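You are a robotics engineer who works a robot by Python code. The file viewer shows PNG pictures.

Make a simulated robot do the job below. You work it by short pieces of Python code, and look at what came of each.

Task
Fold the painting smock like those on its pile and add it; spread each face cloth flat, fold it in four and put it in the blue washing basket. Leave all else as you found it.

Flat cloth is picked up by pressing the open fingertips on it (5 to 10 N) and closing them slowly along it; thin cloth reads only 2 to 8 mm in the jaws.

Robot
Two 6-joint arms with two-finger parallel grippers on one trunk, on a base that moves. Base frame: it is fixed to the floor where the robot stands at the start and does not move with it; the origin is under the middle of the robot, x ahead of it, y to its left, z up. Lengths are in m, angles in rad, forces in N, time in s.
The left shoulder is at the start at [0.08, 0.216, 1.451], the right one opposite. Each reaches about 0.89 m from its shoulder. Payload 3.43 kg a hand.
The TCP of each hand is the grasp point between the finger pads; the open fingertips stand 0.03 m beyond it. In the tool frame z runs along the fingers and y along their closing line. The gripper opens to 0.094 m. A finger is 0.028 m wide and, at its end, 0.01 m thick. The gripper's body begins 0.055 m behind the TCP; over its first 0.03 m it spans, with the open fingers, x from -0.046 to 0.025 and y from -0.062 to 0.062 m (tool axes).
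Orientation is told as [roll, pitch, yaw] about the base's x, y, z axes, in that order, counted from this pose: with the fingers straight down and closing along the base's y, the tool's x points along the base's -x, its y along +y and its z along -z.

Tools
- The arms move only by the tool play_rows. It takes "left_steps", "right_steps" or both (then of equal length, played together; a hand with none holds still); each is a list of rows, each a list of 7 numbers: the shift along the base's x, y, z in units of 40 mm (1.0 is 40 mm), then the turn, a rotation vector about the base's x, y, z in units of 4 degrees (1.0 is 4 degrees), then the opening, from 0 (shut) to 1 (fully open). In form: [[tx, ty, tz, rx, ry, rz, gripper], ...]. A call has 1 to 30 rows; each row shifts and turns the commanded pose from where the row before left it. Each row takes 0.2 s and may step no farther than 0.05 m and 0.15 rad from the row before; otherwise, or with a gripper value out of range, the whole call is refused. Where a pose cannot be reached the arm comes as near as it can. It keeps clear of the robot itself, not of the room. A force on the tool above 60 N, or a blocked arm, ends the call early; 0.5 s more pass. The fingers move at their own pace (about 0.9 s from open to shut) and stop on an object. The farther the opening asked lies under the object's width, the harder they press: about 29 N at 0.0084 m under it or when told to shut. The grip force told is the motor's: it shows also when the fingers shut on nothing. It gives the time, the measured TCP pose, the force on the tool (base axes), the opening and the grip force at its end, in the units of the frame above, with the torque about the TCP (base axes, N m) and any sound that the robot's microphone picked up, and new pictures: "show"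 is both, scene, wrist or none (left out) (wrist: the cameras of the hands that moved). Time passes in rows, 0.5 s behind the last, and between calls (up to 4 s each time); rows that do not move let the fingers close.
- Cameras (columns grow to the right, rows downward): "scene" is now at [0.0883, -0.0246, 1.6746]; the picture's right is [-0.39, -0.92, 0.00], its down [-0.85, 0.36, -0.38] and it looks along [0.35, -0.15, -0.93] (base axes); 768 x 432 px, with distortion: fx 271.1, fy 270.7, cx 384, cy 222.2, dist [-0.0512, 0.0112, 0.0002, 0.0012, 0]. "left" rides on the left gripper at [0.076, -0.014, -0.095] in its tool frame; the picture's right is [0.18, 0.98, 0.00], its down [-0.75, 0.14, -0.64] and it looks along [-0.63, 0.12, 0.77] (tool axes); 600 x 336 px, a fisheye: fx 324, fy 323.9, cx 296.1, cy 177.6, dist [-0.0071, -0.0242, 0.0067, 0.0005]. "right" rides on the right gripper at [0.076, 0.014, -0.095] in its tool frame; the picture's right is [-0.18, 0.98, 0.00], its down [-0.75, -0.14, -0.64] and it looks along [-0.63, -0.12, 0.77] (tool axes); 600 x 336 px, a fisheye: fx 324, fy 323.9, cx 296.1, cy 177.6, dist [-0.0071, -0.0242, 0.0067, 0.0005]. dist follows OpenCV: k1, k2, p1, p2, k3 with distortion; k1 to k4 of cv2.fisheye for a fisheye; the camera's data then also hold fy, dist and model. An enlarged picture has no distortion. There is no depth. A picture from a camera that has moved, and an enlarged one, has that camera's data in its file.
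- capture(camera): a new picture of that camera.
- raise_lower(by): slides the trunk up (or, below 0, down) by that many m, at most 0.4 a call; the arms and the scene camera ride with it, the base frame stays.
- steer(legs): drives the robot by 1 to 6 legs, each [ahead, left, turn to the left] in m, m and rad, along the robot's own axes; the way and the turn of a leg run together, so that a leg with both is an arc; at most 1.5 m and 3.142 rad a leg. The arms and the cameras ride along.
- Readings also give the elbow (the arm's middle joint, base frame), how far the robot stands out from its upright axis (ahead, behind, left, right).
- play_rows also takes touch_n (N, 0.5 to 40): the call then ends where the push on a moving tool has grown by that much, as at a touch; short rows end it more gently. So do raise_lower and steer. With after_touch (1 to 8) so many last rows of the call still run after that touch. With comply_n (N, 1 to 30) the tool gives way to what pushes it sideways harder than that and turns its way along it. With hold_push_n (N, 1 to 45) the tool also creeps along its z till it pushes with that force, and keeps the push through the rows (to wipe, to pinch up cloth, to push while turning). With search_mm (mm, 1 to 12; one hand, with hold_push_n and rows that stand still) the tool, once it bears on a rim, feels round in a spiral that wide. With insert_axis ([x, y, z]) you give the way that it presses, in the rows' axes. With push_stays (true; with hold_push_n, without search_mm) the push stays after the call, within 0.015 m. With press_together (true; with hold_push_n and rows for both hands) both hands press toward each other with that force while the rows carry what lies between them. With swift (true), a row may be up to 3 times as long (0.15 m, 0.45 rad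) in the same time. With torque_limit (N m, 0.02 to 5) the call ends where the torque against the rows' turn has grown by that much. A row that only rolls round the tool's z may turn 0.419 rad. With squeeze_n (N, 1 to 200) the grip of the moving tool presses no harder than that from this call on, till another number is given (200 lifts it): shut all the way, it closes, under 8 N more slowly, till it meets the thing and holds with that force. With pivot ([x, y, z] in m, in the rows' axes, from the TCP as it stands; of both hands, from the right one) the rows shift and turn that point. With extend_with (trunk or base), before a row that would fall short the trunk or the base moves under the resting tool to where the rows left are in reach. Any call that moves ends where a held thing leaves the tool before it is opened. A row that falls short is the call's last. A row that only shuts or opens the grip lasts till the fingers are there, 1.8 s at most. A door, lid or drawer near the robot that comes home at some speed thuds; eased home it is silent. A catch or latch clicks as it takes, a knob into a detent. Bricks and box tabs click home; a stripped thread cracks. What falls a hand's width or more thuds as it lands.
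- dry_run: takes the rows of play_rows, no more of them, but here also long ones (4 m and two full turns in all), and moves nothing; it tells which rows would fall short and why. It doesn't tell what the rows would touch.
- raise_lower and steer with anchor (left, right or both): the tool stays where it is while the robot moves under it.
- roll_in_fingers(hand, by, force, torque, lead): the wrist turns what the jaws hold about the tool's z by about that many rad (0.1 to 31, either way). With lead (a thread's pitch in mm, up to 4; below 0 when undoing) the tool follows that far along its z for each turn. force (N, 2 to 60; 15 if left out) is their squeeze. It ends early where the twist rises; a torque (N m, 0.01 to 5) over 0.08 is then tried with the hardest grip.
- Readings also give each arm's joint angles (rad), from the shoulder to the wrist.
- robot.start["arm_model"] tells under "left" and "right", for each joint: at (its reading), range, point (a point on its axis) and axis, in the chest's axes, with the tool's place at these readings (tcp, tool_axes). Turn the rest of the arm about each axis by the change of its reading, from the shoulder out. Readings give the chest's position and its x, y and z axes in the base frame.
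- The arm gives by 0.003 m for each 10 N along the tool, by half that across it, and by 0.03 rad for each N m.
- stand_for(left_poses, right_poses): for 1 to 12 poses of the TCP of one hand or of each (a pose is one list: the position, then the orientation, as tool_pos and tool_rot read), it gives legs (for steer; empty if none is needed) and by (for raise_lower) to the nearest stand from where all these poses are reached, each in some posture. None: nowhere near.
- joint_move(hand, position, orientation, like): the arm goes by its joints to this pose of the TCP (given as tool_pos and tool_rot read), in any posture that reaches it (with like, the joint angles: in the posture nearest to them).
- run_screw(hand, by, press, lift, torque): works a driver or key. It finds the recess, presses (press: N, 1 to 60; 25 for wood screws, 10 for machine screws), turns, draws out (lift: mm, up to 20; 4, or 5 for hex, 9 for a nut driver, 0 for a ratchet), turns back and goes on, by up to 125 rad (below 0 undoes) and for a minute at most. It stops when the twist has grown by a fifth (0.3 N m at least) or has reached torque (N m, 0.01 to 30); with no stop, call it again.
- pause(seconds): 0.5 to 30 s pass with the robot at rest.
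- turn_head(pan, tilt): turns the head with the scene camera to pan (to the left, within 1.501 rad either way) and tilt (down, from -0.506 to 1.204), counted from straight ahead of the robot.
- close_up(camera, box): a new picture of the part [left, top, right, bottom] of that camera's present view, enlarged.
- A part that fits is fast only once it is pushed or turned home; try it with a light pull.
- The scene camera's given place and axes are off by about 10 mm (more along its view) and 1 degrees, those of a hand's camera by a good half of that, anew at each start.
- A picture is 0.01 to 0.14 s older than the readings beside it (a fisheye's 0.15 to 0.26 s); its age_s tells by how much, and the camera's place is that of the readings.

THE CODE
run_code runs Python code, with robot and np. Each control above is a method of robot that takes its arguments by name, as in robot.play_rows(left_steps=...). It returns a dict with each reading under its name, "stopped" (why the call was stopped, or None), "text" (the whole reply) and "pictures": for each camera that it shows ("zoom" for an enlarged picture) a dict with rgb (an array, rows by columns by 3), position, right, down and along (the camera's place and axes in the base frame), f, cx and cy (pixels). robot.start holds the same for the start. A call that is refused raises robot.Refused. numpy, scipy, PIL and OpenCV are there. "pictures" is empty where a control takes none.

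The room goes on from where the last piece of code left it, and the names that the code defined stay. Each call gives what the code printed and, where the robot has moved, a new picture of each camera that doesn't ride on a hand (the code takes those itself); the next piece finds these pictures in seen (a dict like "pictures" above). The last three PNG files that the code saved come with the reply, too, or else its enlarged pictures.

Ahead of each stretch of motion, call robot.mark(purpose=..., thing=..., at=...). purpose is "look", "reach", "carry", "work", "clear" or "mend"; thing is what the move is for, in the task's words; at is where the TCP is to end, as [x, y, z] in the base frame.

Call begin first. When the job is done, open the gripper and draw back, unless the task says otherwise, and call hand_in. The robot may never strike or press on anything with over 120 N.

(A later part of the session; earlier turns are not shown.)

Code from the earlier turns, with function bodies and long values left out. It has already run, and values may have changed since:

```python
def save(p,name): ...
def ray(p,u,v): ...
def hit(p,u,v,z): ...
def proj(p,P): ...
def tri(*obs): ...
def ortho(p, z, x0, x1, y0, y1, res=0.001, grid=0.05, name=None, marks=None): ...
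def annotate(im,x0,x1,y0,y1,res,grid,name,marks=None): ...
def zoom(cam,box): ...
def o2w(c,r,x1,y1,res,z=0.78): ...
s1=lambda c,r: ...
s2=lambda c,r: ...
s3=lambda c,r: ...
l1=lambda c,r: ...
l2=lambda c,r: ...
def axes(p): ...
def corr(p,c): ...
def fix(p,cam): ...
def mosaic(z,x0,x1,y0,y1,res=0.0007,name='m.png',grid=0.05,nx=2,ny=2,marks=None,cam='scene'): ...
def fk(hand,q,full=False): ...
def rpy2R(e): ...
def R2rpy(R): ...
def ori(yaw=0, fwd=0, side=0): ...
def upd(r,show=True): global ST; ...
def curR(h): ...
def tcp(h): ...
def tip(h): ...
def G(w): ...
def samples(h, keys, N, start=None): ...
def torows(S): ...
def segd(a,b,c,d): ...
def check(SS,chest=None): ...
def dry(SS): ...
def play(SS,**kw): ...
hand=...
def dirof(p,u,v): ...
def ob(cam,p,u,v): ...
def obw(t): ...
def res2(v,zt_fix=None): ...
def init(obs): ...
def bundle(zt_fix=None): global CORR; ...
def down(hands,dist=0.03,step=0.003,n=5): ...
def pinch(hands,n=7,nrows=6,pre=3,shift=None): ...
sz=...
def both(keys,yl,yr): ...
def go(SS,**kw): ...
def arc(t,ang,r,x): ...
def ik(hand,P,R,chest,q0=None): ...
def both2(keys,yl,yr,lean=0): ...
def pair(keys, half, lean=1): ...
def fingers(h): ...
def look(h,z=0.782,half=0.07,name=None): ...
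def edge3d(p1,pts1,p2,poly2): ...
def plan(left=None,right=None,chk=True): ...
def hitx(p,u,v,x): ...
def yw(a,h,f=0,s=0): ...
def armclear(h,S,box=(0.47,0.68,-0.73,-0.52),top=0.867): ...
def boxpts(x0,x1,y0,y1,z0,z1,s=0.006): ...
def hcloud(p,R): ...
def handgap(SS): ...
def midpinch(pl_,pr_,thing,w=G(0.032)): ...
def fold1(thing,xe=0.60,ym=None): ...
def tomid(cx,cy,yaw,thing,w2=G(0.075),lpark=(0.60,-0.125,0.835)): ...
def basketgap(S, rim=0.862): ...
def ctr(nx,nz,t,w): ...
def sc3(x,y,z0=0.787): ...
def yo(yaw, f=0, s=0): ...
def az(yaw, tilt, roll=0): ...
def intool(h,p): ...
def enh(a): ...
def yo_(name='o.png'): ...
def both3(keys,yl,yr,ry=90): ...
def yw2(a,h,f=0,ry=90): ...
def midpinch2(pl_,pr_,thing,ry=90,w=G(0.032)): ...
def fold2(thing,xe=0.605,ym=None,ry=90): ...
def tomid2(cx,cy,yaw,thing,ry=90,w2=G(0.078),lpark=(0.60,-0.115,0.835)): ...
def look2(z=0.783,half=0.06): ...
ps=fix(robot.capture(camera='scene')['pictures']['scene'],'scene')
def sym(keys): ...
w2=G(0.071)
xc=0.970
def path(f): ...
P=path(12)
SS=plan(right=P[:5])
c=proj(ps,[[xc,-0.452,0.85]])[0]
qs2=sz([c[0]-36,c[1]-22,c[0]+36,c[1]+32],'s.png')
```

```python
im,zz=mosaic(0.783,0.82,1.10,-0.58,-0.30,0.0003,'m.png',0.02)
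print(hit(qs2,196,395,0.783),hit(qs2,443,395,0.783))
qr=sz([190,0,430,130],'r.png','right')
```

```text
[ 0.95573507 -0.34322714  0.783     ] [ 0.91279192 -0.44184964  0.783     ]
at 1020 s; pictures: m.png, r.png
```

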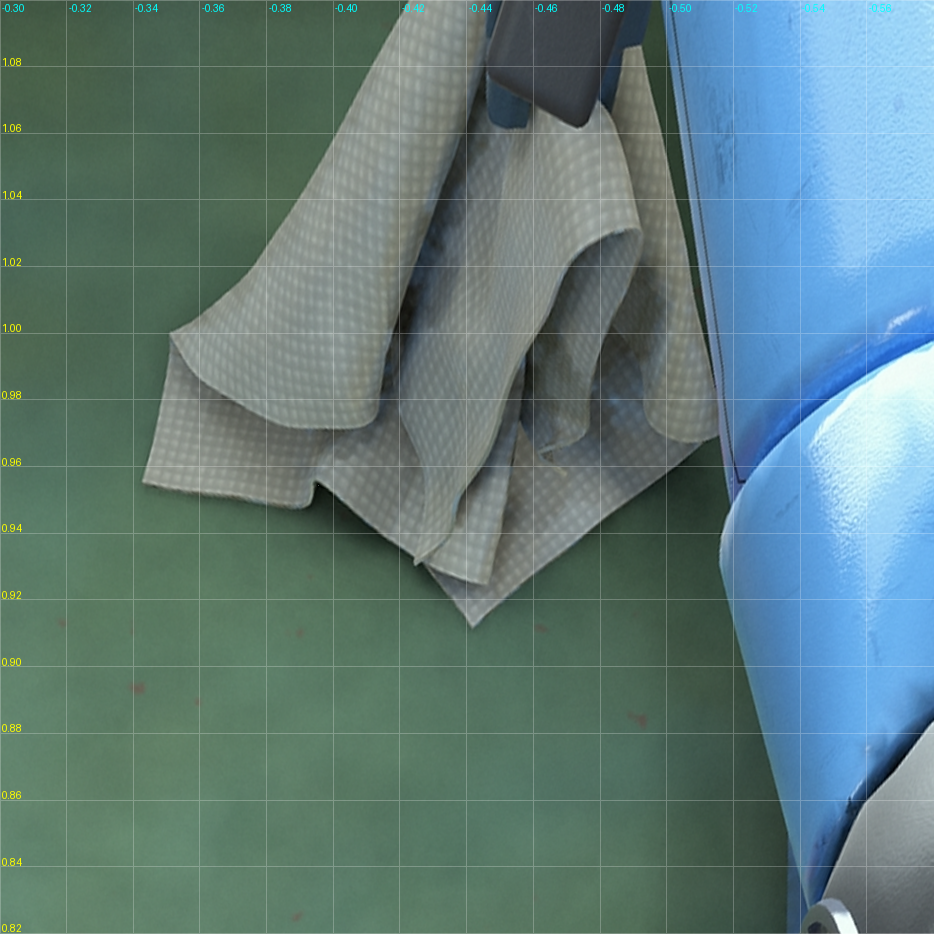

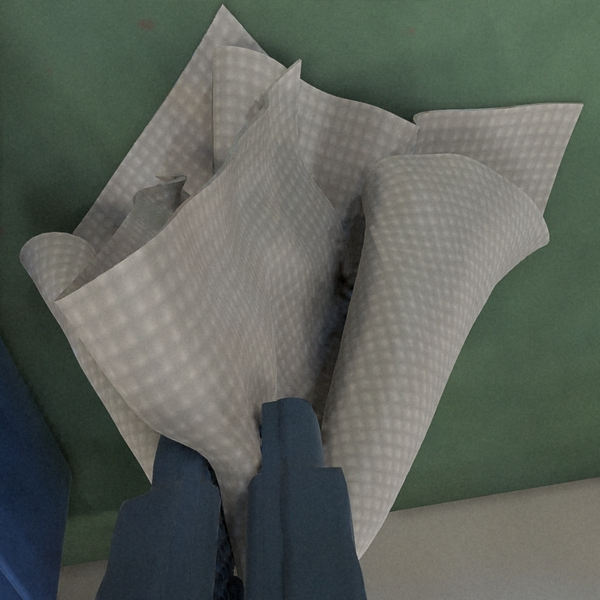

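```python
K=[(4,[0.955,-0.445,0.96],ori(0,24,1),0),(8,[0.905,-0.415,1.02],ori(0,34),0),(13,[0.80,-0.355,1.03],ori(0,40),0),(17,[0.735,-0.32,1.02],ori(0,43),0)]
SS=plan(right=K);basketgap(SS['right']);handgap(SS)
robot.mark(purpose='mend',thing='white face cloth',at=[0.715,-0.32,1.042])
go(SS)
pr=fix(hand('right',name='r.png'),'right')
c=proj(ps,[[0.735,-0.32,0.90]])[0];qs2=sz([c[0]-54,c[1]-36,c[0]+54,c[1]+36],'s.png')
pl=fix(hand('left',name='l.png'),'left')
```

```text
left max step 0.000 m 0.000 rad unreached [] camlow 0.959 q [ 0.2   0.01  0.    2.16  0.06 -1.87 -1.75]
right max step 0.027 m 0.066 rad unreached [] camlow 0.976 q [-0.79  0.31  0.    2.15 -0.53 -1.84  0.48]
arm axes gap min 0.232 at 17
hand to basket/sill min 0.050 at 0
hand gap min 0.110 at 17
every row is in reach
t 1024.0 stopped: None
  left tip [ 0.7003 -0.0898  0.8647] rpy [ 17.7   0.2 -90.2] F [0.7, -1.6, 1.0] w 0.0307 gf 0.0
  right tip [ 0.7339 -0.32    1.0205] rpy [ -0.1 -43.2   0.3] F [3.0, 0.2, 1.2] w 0.0096 gf 29.2
at 1026 s; pictures: scene, r.png, s.png, l.png
```

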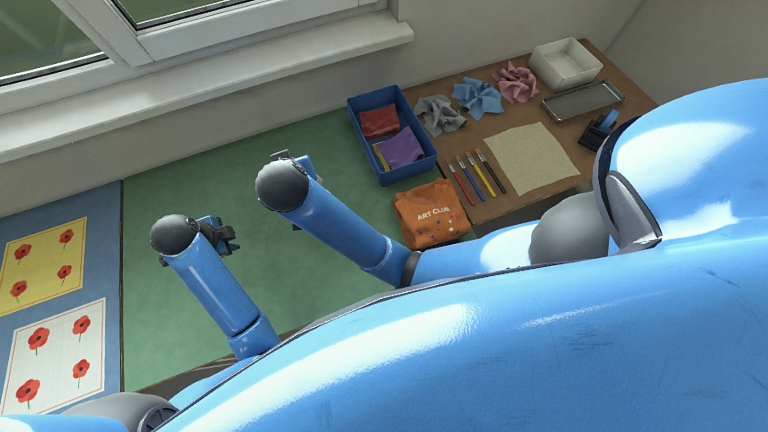

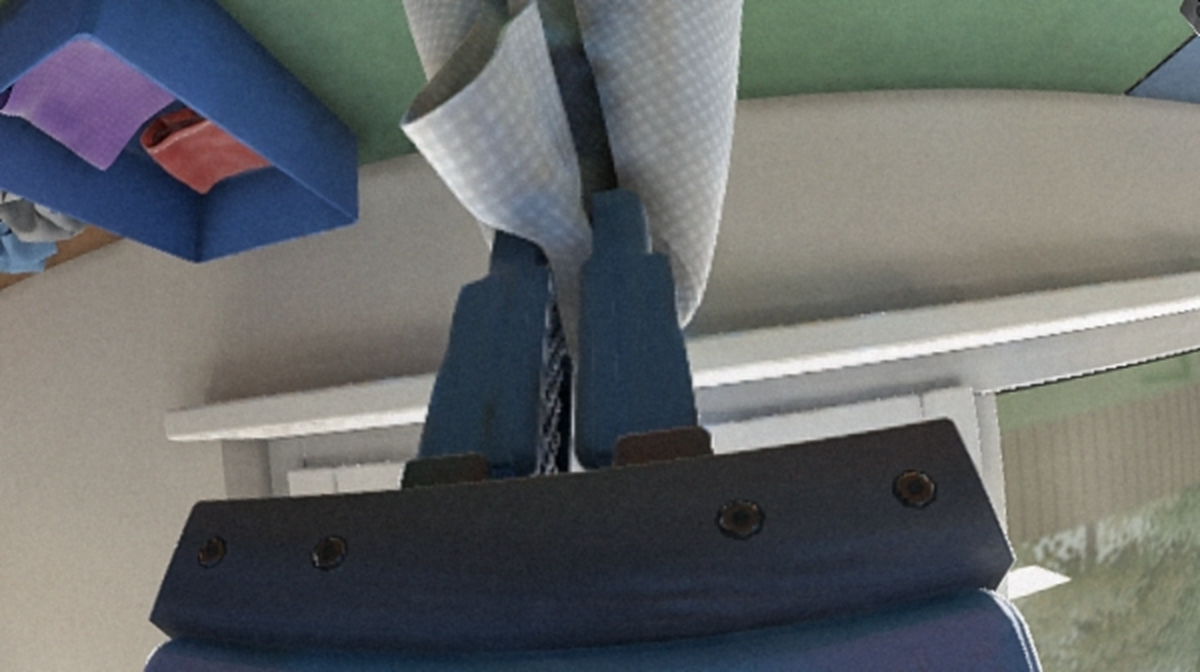

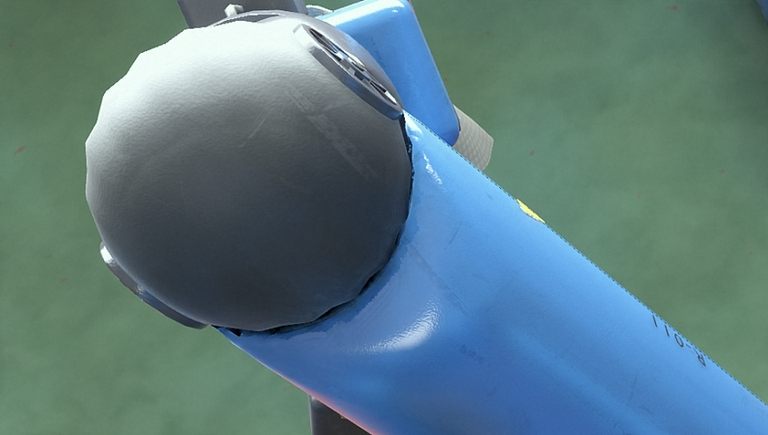

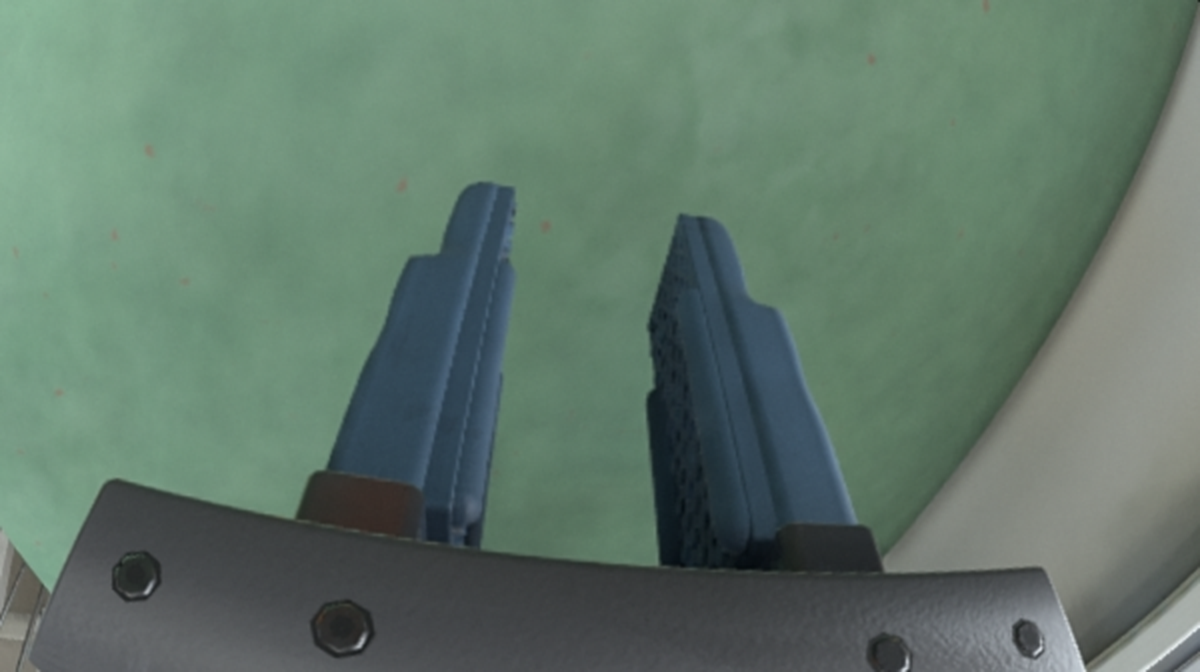

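```python
K=[(2,[0.742,-0.32,0.992],ori(0,38),0),(5,[0.785,-0.32,0.962],ori(0,31),0),(9,[0.85,-0.32,0.905],ori(0,20),0),(12,[0.895,-0.32,0.865],ori(0,13),0)]
SS=plan(right=K);handgap(SS)
robot.mark(purpose='mend',thing='white face cloth',at=[0.888,-0.32,0.894])
go(SS)
pr=fix(hand('right',name='r.png'),'right')
im,zz=mosaic(0.783,0.68,1.0,-0.48,-0.16,0.0004,'m.png',0.02)
pl=fix(hand('left',name='l.png'),'left')
```

```text
left max step 0.000 m 0.000 rad unreached [] camlow 0.959 q [ 0.2   0.01  0.    2.16  0.06 -1.87 -1.75]
right max step 0.026 m 0.056 rad unreached [] camlow 0.945 q [-0.46  0.76  0.    1.02 -0.1  -1.58  0.45]
arm axes gap min 0.232 at 1
hand gap min 0.108 at 2
every row is in reach
t 1028.5 stopped: None
  left tip [ 0.7003 -0.0898  0.8647] rpy [ 17.7   0.2 -90.2] F [0.6, -1.5, 1.0] w 0.0307 gf 0.1
  right tip [ 0.8952 -0.3206  0.8647] rpy [  0.6 -13.   -0.3] F [3.2, -0.5, 1.2] w 0.0096 gf 28.3
at 1029 s; pictures: scene, r.png, m.png, l.png
```

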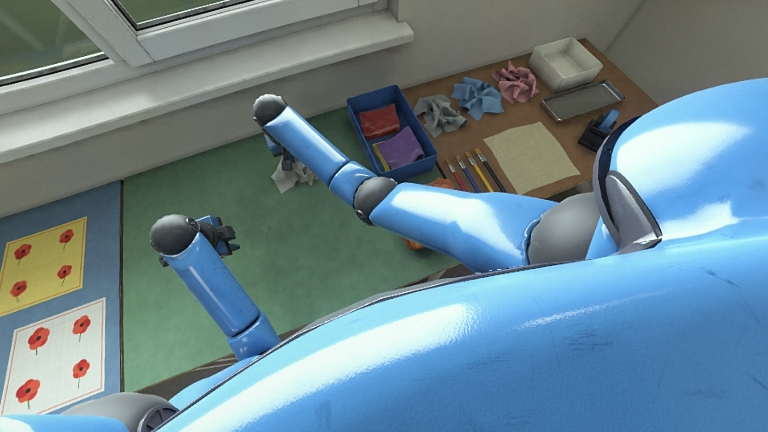

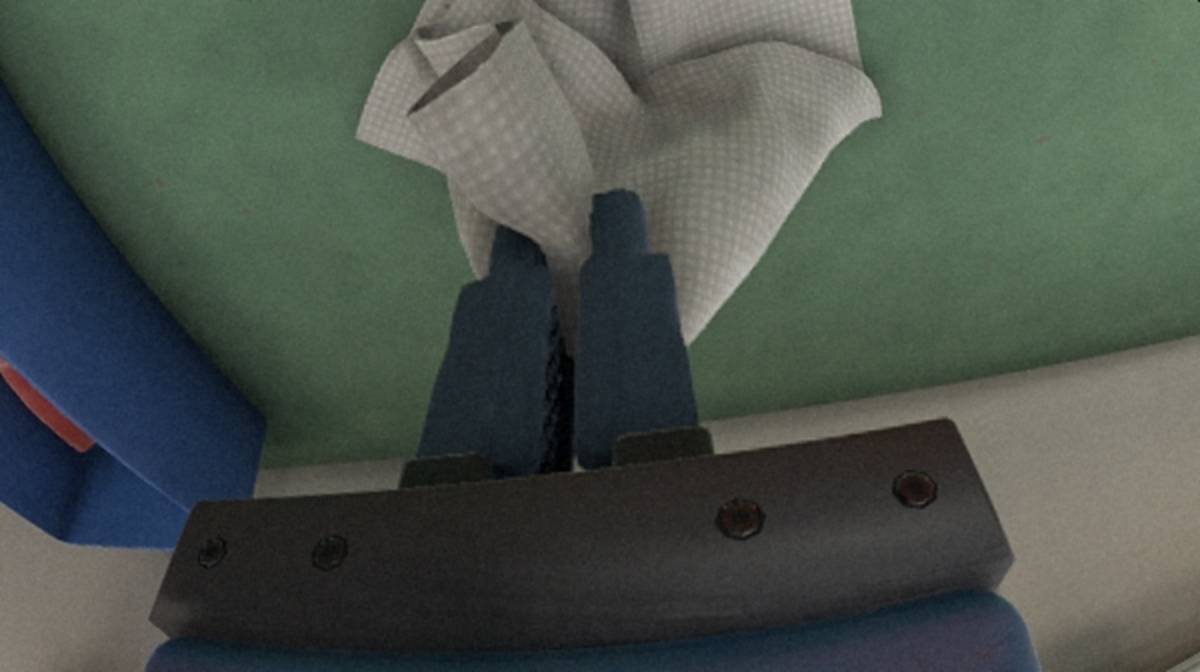

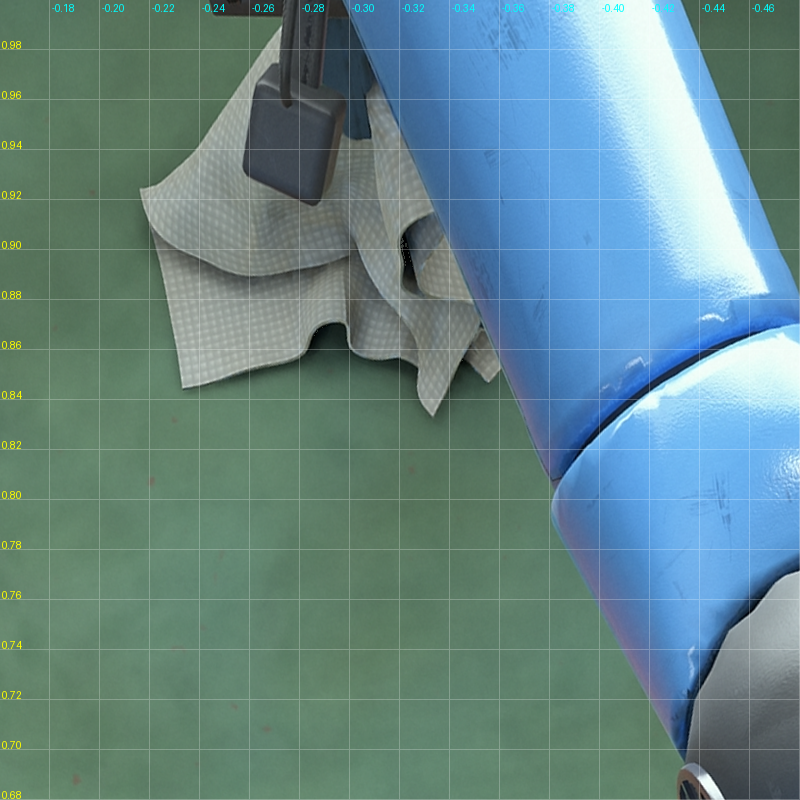

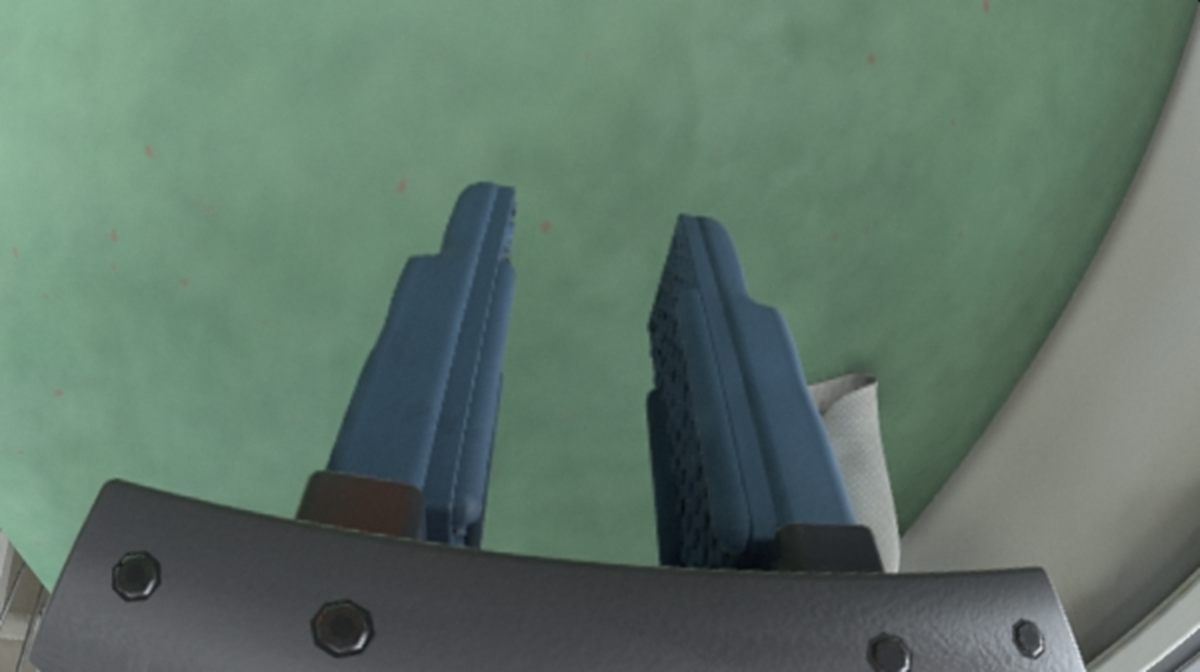

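```python
w=G(0.035)
R_=[(4,[0.95,-0.32,0.856],ori(0,14),0),(7,[0.988,-0.32,0.835],ori(0,17),0),(10,[0.99,-0.32,0.837],ori(0,17),G(0.03)),(14,[0.978,-0.325,0.885],ori(6,18),w),(20,[0.90,-0.405,0.89],ori(48,15),w),(25,[0.83,-0.44,0.865],ori(85,12),w)]
L=[(14,[0.72,-0.10,0.865],ori(-90,17),w),(25,[0.835,-0.225,0.825],ori(-90,6),w)]
SS=plan(left=L,right=R_);handgap(SS);basketgap(SS['right'])
robot.mark(purpose='mend',thing='white face cloth',at=[0.824,-0.44,0.894])
go(SS)
im,zz=mosaic(0.783,0.76,1.10,-0.48,-0.16,0.0004,'m.png',0.02)
pr=fix(hand('right',name='r.png'),'right');pl=fix(hand('left',name='l.png'),'left')
```

```text
left max step 0.020 m 0.022 rad unreached [] camlow 0.924 q [-0.14  0.45  0.    1.44 -0.01 -1.79 -1.44]
right max step 0.020 m 0.141 rad unreached [(6, 4), (7, 13), (8, 18), (9, 19), (10, 19), (11, 19), (12, 19), (13, 17), (14, 12), (15, 6)] camlow 0.907 q [-0.3   0.45  0.    1.57 -0.06 -1.82 -1.2 ]
arm axes gap min 0.215 at 30
hand gap min 0.093 at 29
hand to basket/sill min 0.048 at 14
right hand would fall short: row 6, 7, 8 (row 6: the arm is stretched; short by 0.006 m and 0.0 rad; another posture of the arm reaches the last pose; with extend_with the robot looks for a place from which the rows are in reach)
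Traceback (most recent call last):
  File "code348", line 6, in <module>
    go(SS)
    ~~^^^^
  File "code20", line 6, in go
    raise RuntimeError('not in reach')
RuntimeError: not in reach
at 1029 s; pictures: scene
```

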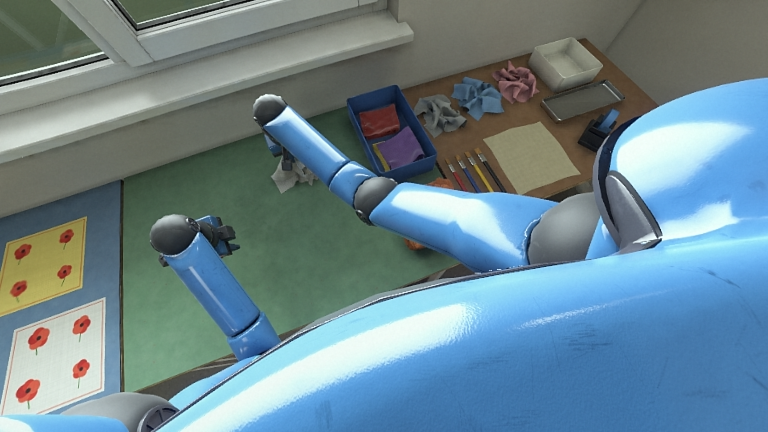

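```python
R_=[(4,[0.95,-0.32,0.856],ori(0,20,3),0),(7,[0.988,-0.322,0.835],ori(0,27,5),0),(10,[0.989,-0.322,0.837],ori(0,27,5),G(0.03)),(14,[0.972,-0.327,0.885],ori(6,24,4),w),(20,[0.90,-0.405,0.89],ori(45,16,1),w),(26,[0.83,-0.44,0.865],ori(85,12),w)]
L=[(14,[0.72,-0.10,0.865],ori(-90,17),w),(26,[0.835,-0.225,0.825],ori(-90,6),w)]
SS=plan(left=L,right=R_);handgap(SS);basketgap(SS['right'])
go(SS)
im,zz=mosaic(0.783,0.76,1.10,-0.48,-0.16,0.0004,'m.png',0.02)
pr=fix(hand('right',name='r.png'),'right');pl=fix(hand('left',name='l.png'),'left')
```

```text
left max step 0.020 m 0.022 rad unreached [] camlow 0.924 q [-0.14  0.45  0.    1.44 -0.01 -1.79 -1.44]
right max step 0.021 m 0.141 rad unreached [] camlow 0.886 q [-0.3   0.45  0.    1.57 -0.06 -1.82 -1.2 ]
arm axes gap min 0.215 at 28
hand gap min 0.094 at 28
hand to basket/sill min 0.060 at 13
every row is in reach
t 1034.7 stopped: None
  left tip [ 0.8352 -0.2251  0.8249] rpy [  6.4  -0.3 -89.8] F [-1.6, 1.4, 0.5] w 0.0335 gf 0.1
  right tip [ 0.8301 -0.4395  0.8654] rpy [-12.2  -0.8  85.3] F [2.8, -0.8, 0.6] w 0.0343 gf 0.1
at 1035 s; pictures: scene, m.png, r.png, l.png
```

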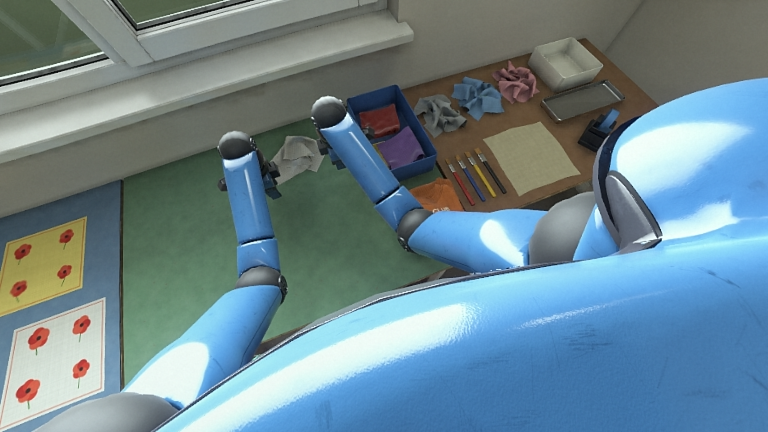

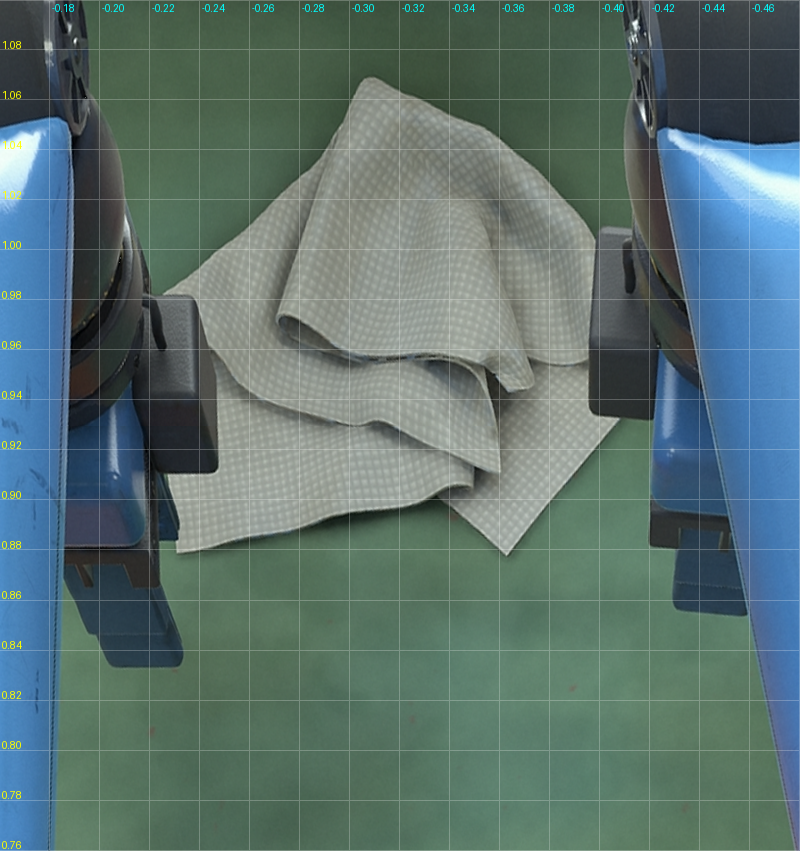

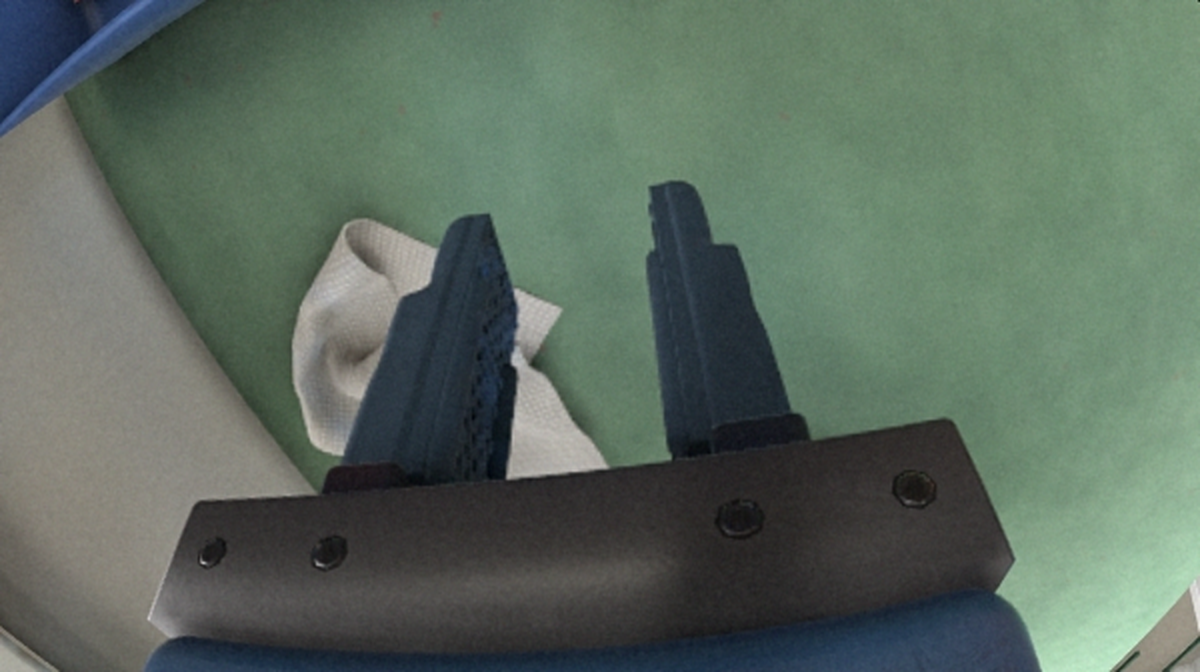

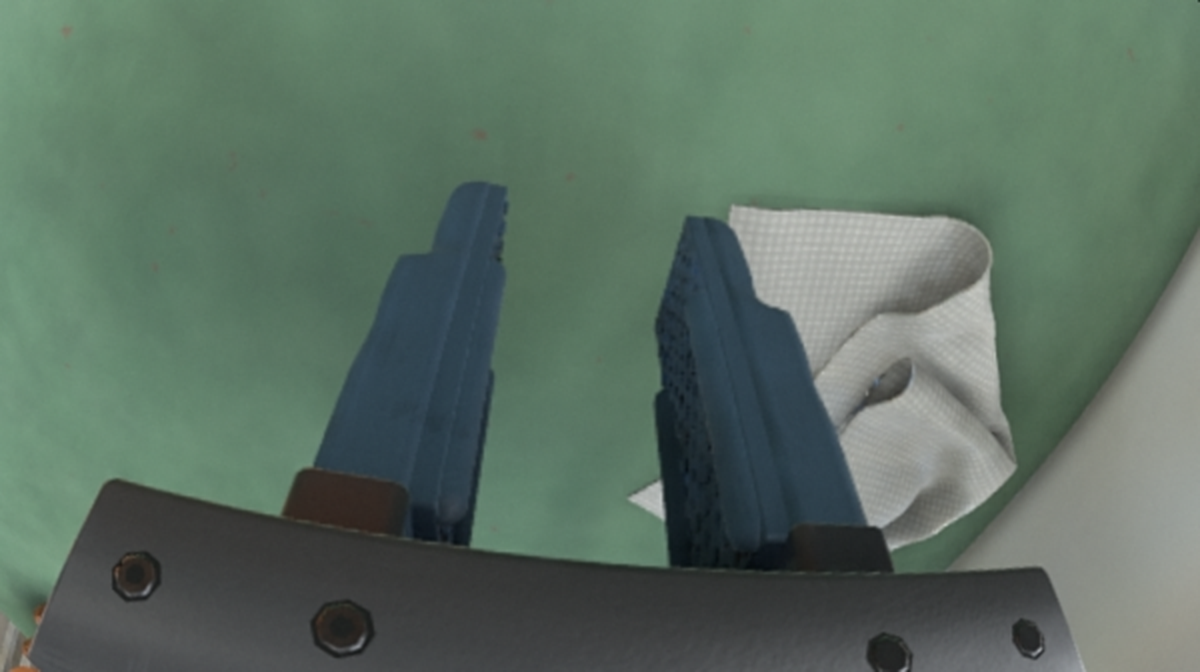

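```python
cL=hit(pl,730/2,206/2,0.7825);print(cL)
a=4;n=np.array([np.cos(np.radians(a)),np.sin(np.radians(a))]);t=np.array([n[1],-n[0]])
p=cL[:2]+0.0095*n+0.007*t;print(p)
w=G(0.034)
SS=plan(left=[(3,[p[0]-0.008,p[1]+0.001,0.806],yw(a,'left',3.5),w),(5,[*p,0.793],yw(a,'left',2),w),(7,[*p,0.785],yw(a,'left',2),w)]);handgap(SS)
robot.mark(purpose='reach',thing='white face cloth',at=[round(p[0],3),round(p[1],3),0.811])
go(SS)
q=look('left',z=0.7825,half=0.05)
```

```text
[ 0.88104643 -0.22925538  0.7825    ]
[ 0.89101158 -0.23557564]
left max step 0.024 m 0.038 rad unreached [] camlow 0.885 q [-0.14  0.69  0.    0.91 -0.01 -1.57 -1.36]
right max step 0.000 m 0.000 rad unreached [] camlow 0.961 q [-0.31  0.45  0.    1.57 -0.07 -1.82 -1.21]
arm axes gap min 0.212 at 2
hand gap min 0.086 at 3
every row is in reach
t 1036.5 stopped: None
  left tip [ 0.8904 -0.2354  0.7846] rpy [  1.9   0.  -86.2] F [0.9, -1.4, 0.6] w 0.0335 gf 0.1
  right tip [ 0.8303 -0.4394  0.8653] rpy [-12.2  -0.8  85.2] F [2.0, -0.1, 0.9] w 0.0343 gf 0.1
at 1036 s; pictures: scene, ol.png
```

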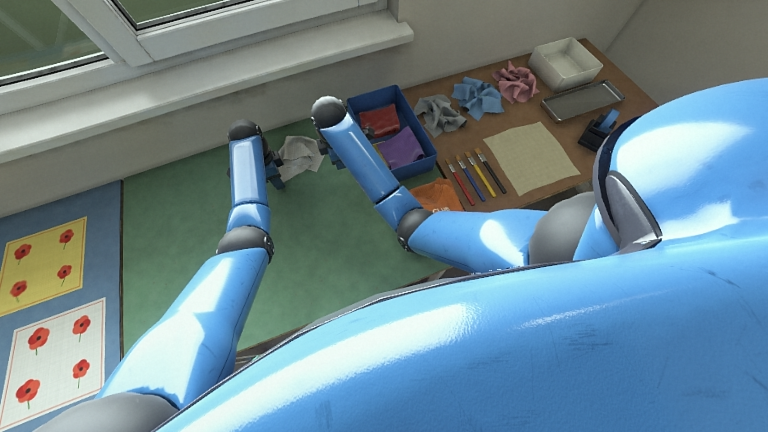

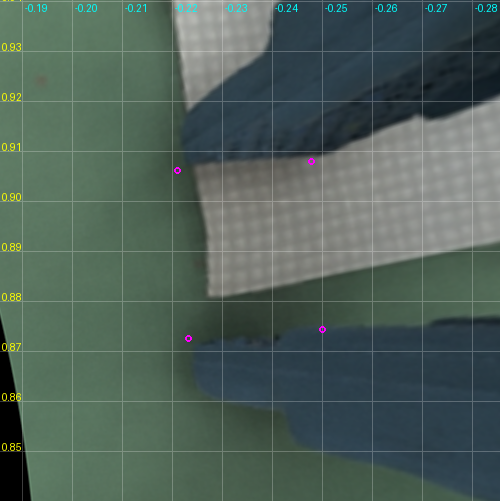

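```python
robot.mark(purpose='mend',thing='white face cloth',at=[0.889,-0.2354,0.811])
pinch(['left'],n=8,nrows=5,pre=2)
ql=sz([240,60,360,160],'l.png','left')
```

```text
t 1043.4 stopped: None
  left tip [ 0.8921 -0.2358  0.781 ] rpy [  2.    0.2 -86.2] F [0.0, -1.9, 7.9] w 0.0073 gf 6.5
  right tip [ 0.8301 -0.44    0.8659] rpy [-12.3  -0.8  85.2] F [2.2, 0.4, 0.8] w 0.0343 gf 0.1
at 1043 s; pictures: scene, l.png
```

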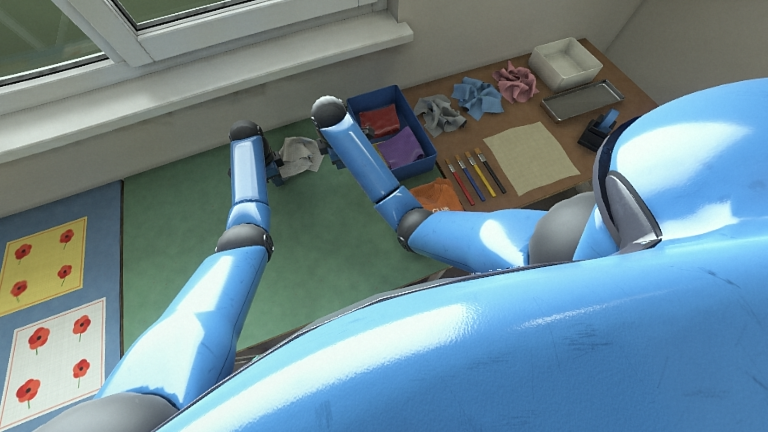

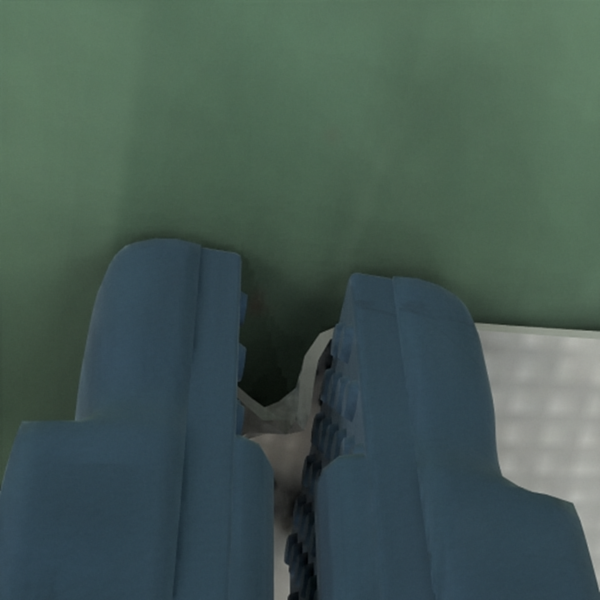

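```python
l=tip('left')
L=[(3,l+[0,0,0.0007],curR('left'),0),(5,l+[0,0,0.004],curR('left'),0),(8,[0.886,-0.226,0.805],yw(3,'left',4),0),(13,[0.868,-0.165,0.822],yw(0,'left',7),0)]
SS=plan(left=L);handgap(SS)
robot.mark(purpose='mend',thing='white face cloth',at=[0.864,-0.165,0.852])
go(SS)
im,zz=mosaic(0.783,0.76,1.10,-0.48,-0.16,0.0004,'m.png',0.02)
pr=fix(hand('right',name='r.png'),'right');pl=fix(hand('left',name='l.png'),'left')
```

```text
left max step 0.018 m 0.019 rad unreached [] camlow 0.881 q [-0.02  0.53  0.    1.31 -0.   -1.72 -1.55]
right max step 0.000 m 0.000 rad unreached [] camlow 0.962 q [-0.3   0.45  0.    1.57 -0.07 -1.81 -1.2 ]
arm axes gap min 0.213 at 0
hand gap min 0.086 at 3
every row is in reach
t 1047.1 stopped: None
  left tip [ 0.8665 -0.1655  0.8181] rpy [  6.7  -0.2 -89.9] F [0.1, -1.3, 1.0] w 0.0023 gf 29.4
  right tip [ 0.8309 -0.4399  0.8654] rpy [-12.2  -0.8  85.2] F [1.7, 1.0, 0.6] w 0.0343 gf 0.1
at 1047 s; pictures: scene, m.png, r.png, l.png
```

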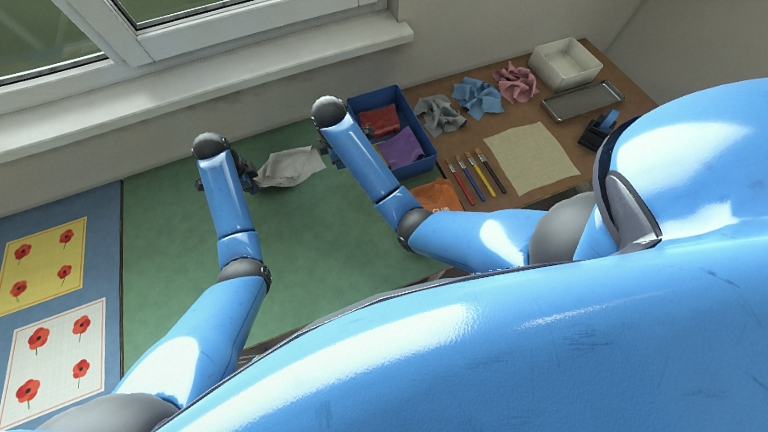

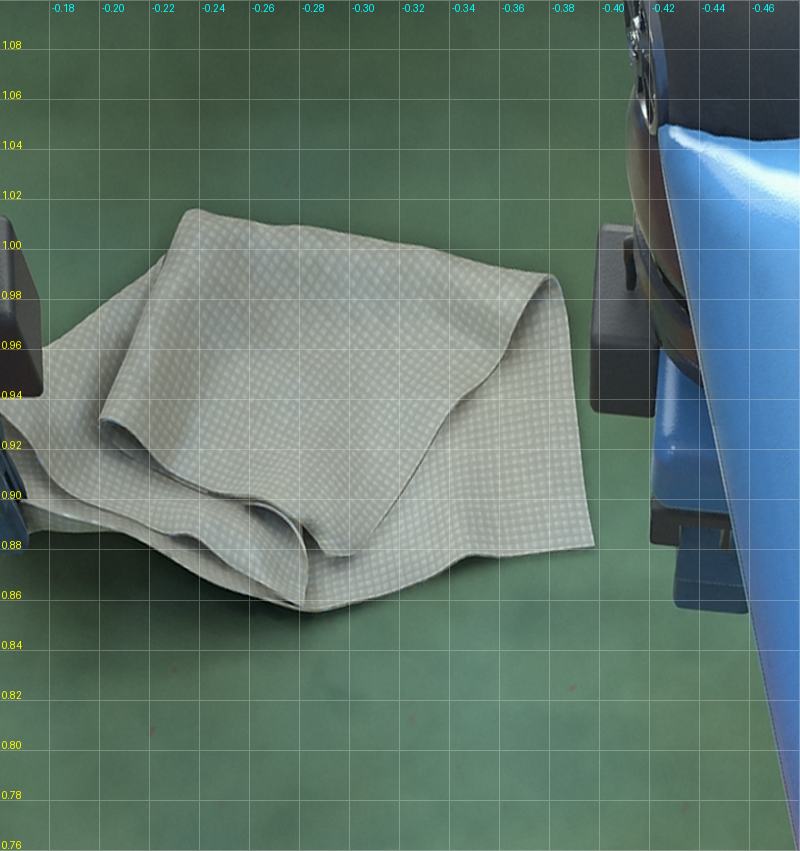

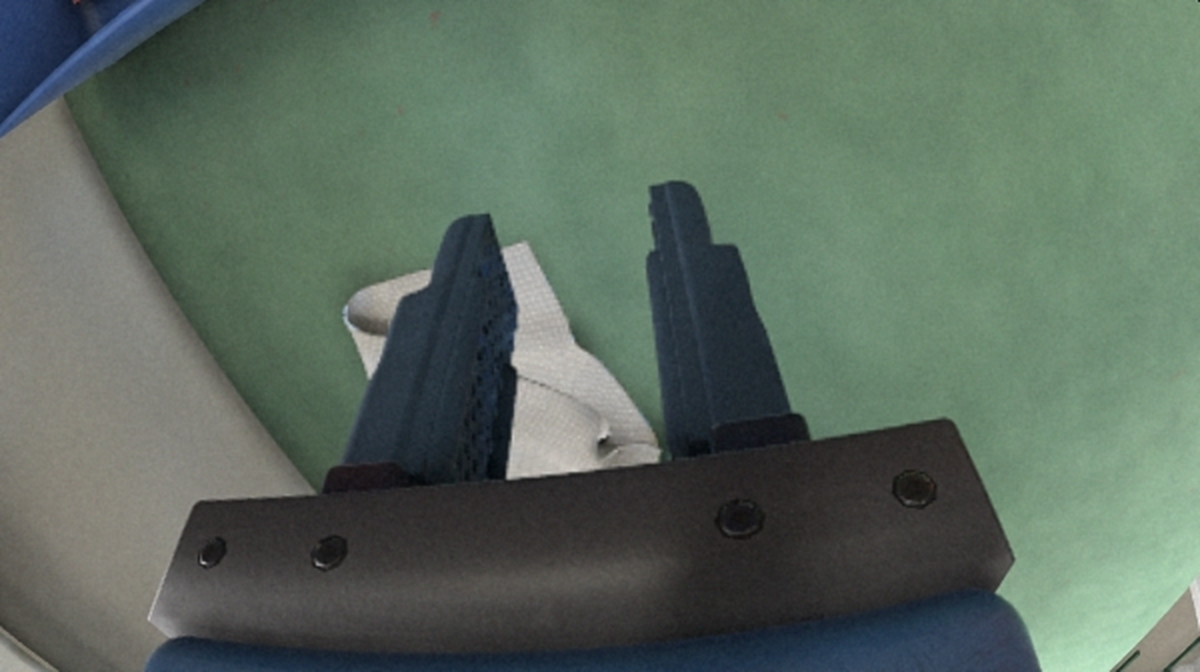

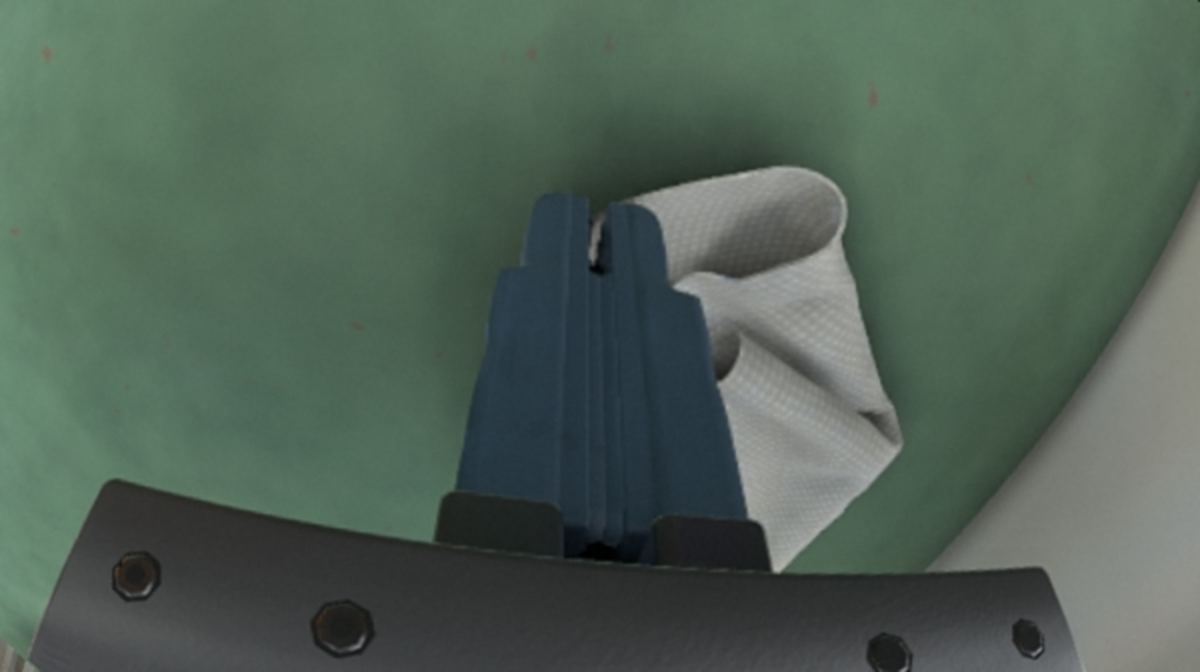

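```python
cR=hit(pr,527/2,241/2,0.7825);print(cR)
cR=np.array([0.8815,-0.3955])
a=14;n=np.array([np.cos(np.radians(a)),np.sin(np.radians(a))]);t=np.array([-n[1],n[0]])
p=cR+0.0095*n+0.0065*t;print(p)
SS=plan(right=[(5,[p[0]-0.012,p[1]-0.008,0.812],yw(a-4,'right',4.5),w),(8,[*p,0.797],yw(a,'right',2),w)]);handgap(SS);basketgap(SS['right'])
robot.mark(purpose='reach',thing='white face cloth',at=[round(p[0],3),round(p[1],3),0.811])
go(SS)
q=look('right',z=0.7825,half=0.05)
```

```text
[ 0.88329756 -0.39616145  0.7825    ]
[ 0.88914532 -0.38689482]
left max step 0.000 m 0.000 rad unreached [] camlow 0.917 q [-0.02  0.52  0.    1.31  0.   -1.71 -1.55]
right max step 0.023 m 0.078 rad unreached [] camlow 0.897 q [-0.33  0.81  0.    0.73 -0.   -1.51 -1.48]
arm axes gap min 0.224 at 8
hand gap min 0.101 at 8
hand to basket/sill min 0.062 at 8
every row is in reach
t 1049.1 stopped: None
  left tip [ 0.8665 -0.1655  0.818 ] rpy [  6.7  -0.2 -89.9] F [0.0, -1.5, 1.0] w 0.0023 gf 28.9
  right tip [ 0.8885 -0.3869  0.7969] rpy [ -2.   0. 104.] F [2.0, 0.2, 2.8] w 0.0343 gf 0.0
at 1049 s; pictures: scene, or.png
```

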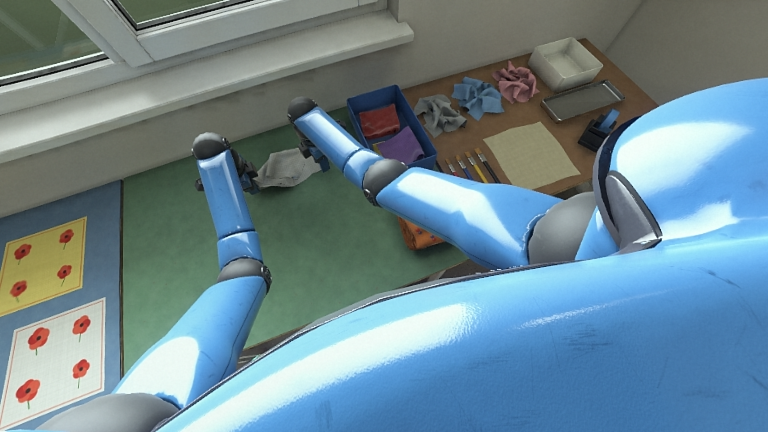

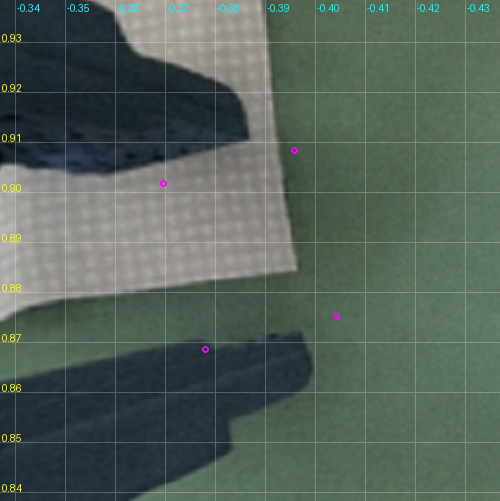

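```python
SS=plan(right=[(3,[0.892,-0.3874,0.7845],yw(a,'right',2),w)]);go(SS)
robot.mark(purpose='mend',thing='white face cloth',at=[0.891,-0.3874,0.811])
pinch(['right'],n=8,nrows=5,pre=2)
qr=sz([225,60,345,160],'r.png','right')
```

```text
left max step 0.000 m 0.000 rad unreached [] camlow 0.917 q [-0.02  0.52  0.    1.31  0.   -1.71 -1.55]
right max step 0.006 m 0.000 rad unreached [] camlow 0.884 q [-0.33  0.84  0.    0.64 -0.   -1.44 -1.48]
arm axes gap min 0.224 at 0
every row is in reach
t 1050.0 stopped: None
  left tip [ 0.8666 -0.1654  0.8179] rpy [  6.7  -0.2 -89.9] F [-0.1, -1.5, 1.0] w 0.0023 gf 29.4
  right tip [ 0.8924 -0.3872  0.7843] rpy [ -2.    0.  103.9] F [2.1, 0.5, 2.0] w 0.0343 gf 0.1
t 1061.5 stopped: None
  left tip [ 0.8658 -0.1655  0.8186] rpy [  6.7  -0.2 -89.9] F [0.3, -1.5, 1.2] w 0.0023 gf 28.6
  right tip [ 0.8941 -0.3866  0.7816] rpy [ -2.2   0.  103.8] F [1.4, -0.2, 8.0] w 0.0078 gf 2.9
at 1062 s; pictures: scene, r.png
```

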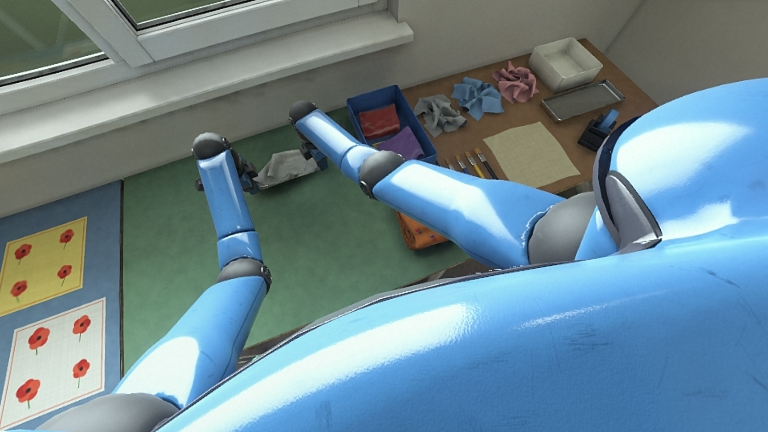

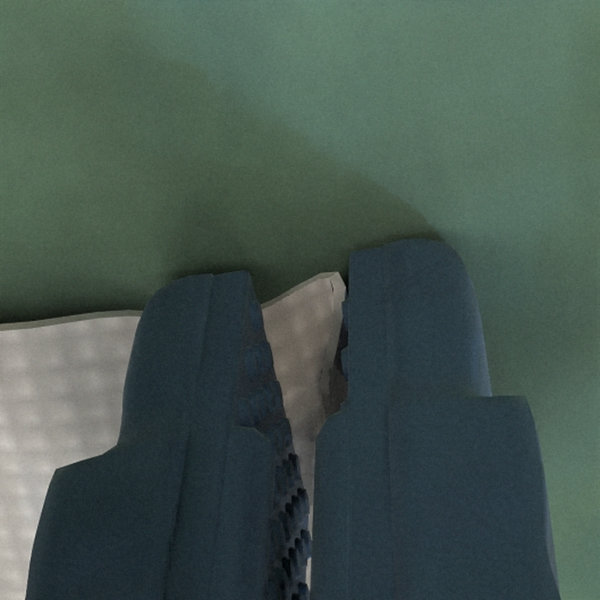

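```python
l,r_=tip('left'),tip('right')
L=[(5,l+[0,0,0.001],curR('left'),0),(8,[0.869,-0.166,0.83],ori(-90,8),0),(13,[0.874,-0.169,0.912],ori(-90,20),0),(18,[0.882,-0.174,1.008],ori(-90,37),0),(22,[0.887,-0.178,1.066],ori(-90,45),0)]
R_=[(3,r_+[0,0,0.0007],curR('right'),0),(5,r_+[0,0,0.004],curR('right'),0),(8,[0.888,-0.388,0.815],ori(99,7),0),(13,[0.881,-0.394,0.908],ori(92,20),0),(18,[0.884,-0.401,1.008],ori(90,37),0),(22,[0.887,-0.406,1.069],ori(90,45),0)]
SS=plan(left=L,right=R_);handgap(SS)
robot.mark(purpose='mend',thing='white face cloth',at=[0.866,-0.406,1.087])
go(SS)
c=proj(ps,[(tip('left')+tip('right'))/2-[0,0,0.12]])[0];qs=sz([c[0]-75,c[1]-55,c[0]+75,c[1]+55],'s.png')
pl=fix(hand('left',name='l.png'),'left');pr=fix(hand('right',name='r.png'),'right')
```

```text
left max step 0.020 m 0.066 rad unreached [] camlow 0.918 q [-0.05  0.47  0.    2.05 -0.04 -1.74 -1.54]
right max step 0.020 m 0.065 rad unreached [] camlow 0.882 q [-0.41  0.55  0.    1.91 -0.29 -1.71 -1.31]
arm axes gap min 0.223 at 9
hand gap min 0.099 at 8
every row is in reach
t 1066.3 stopped: None
  left tip [ 0.8876 -0.1784  1.0661] rpy [ 45.   -0.1 -89.9] F [1.8, -3.1, 1.0] w 0.0023 gf 29.0
  right tip [ 0.8863 -0.4059  1.0645] rpy [-44.7   0.   90.4] F [2.4, 1.5, -0.5] w 0.0021 gf 19.1
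at 1069 s; pictures: scene, s.png, l.png, r.png
```

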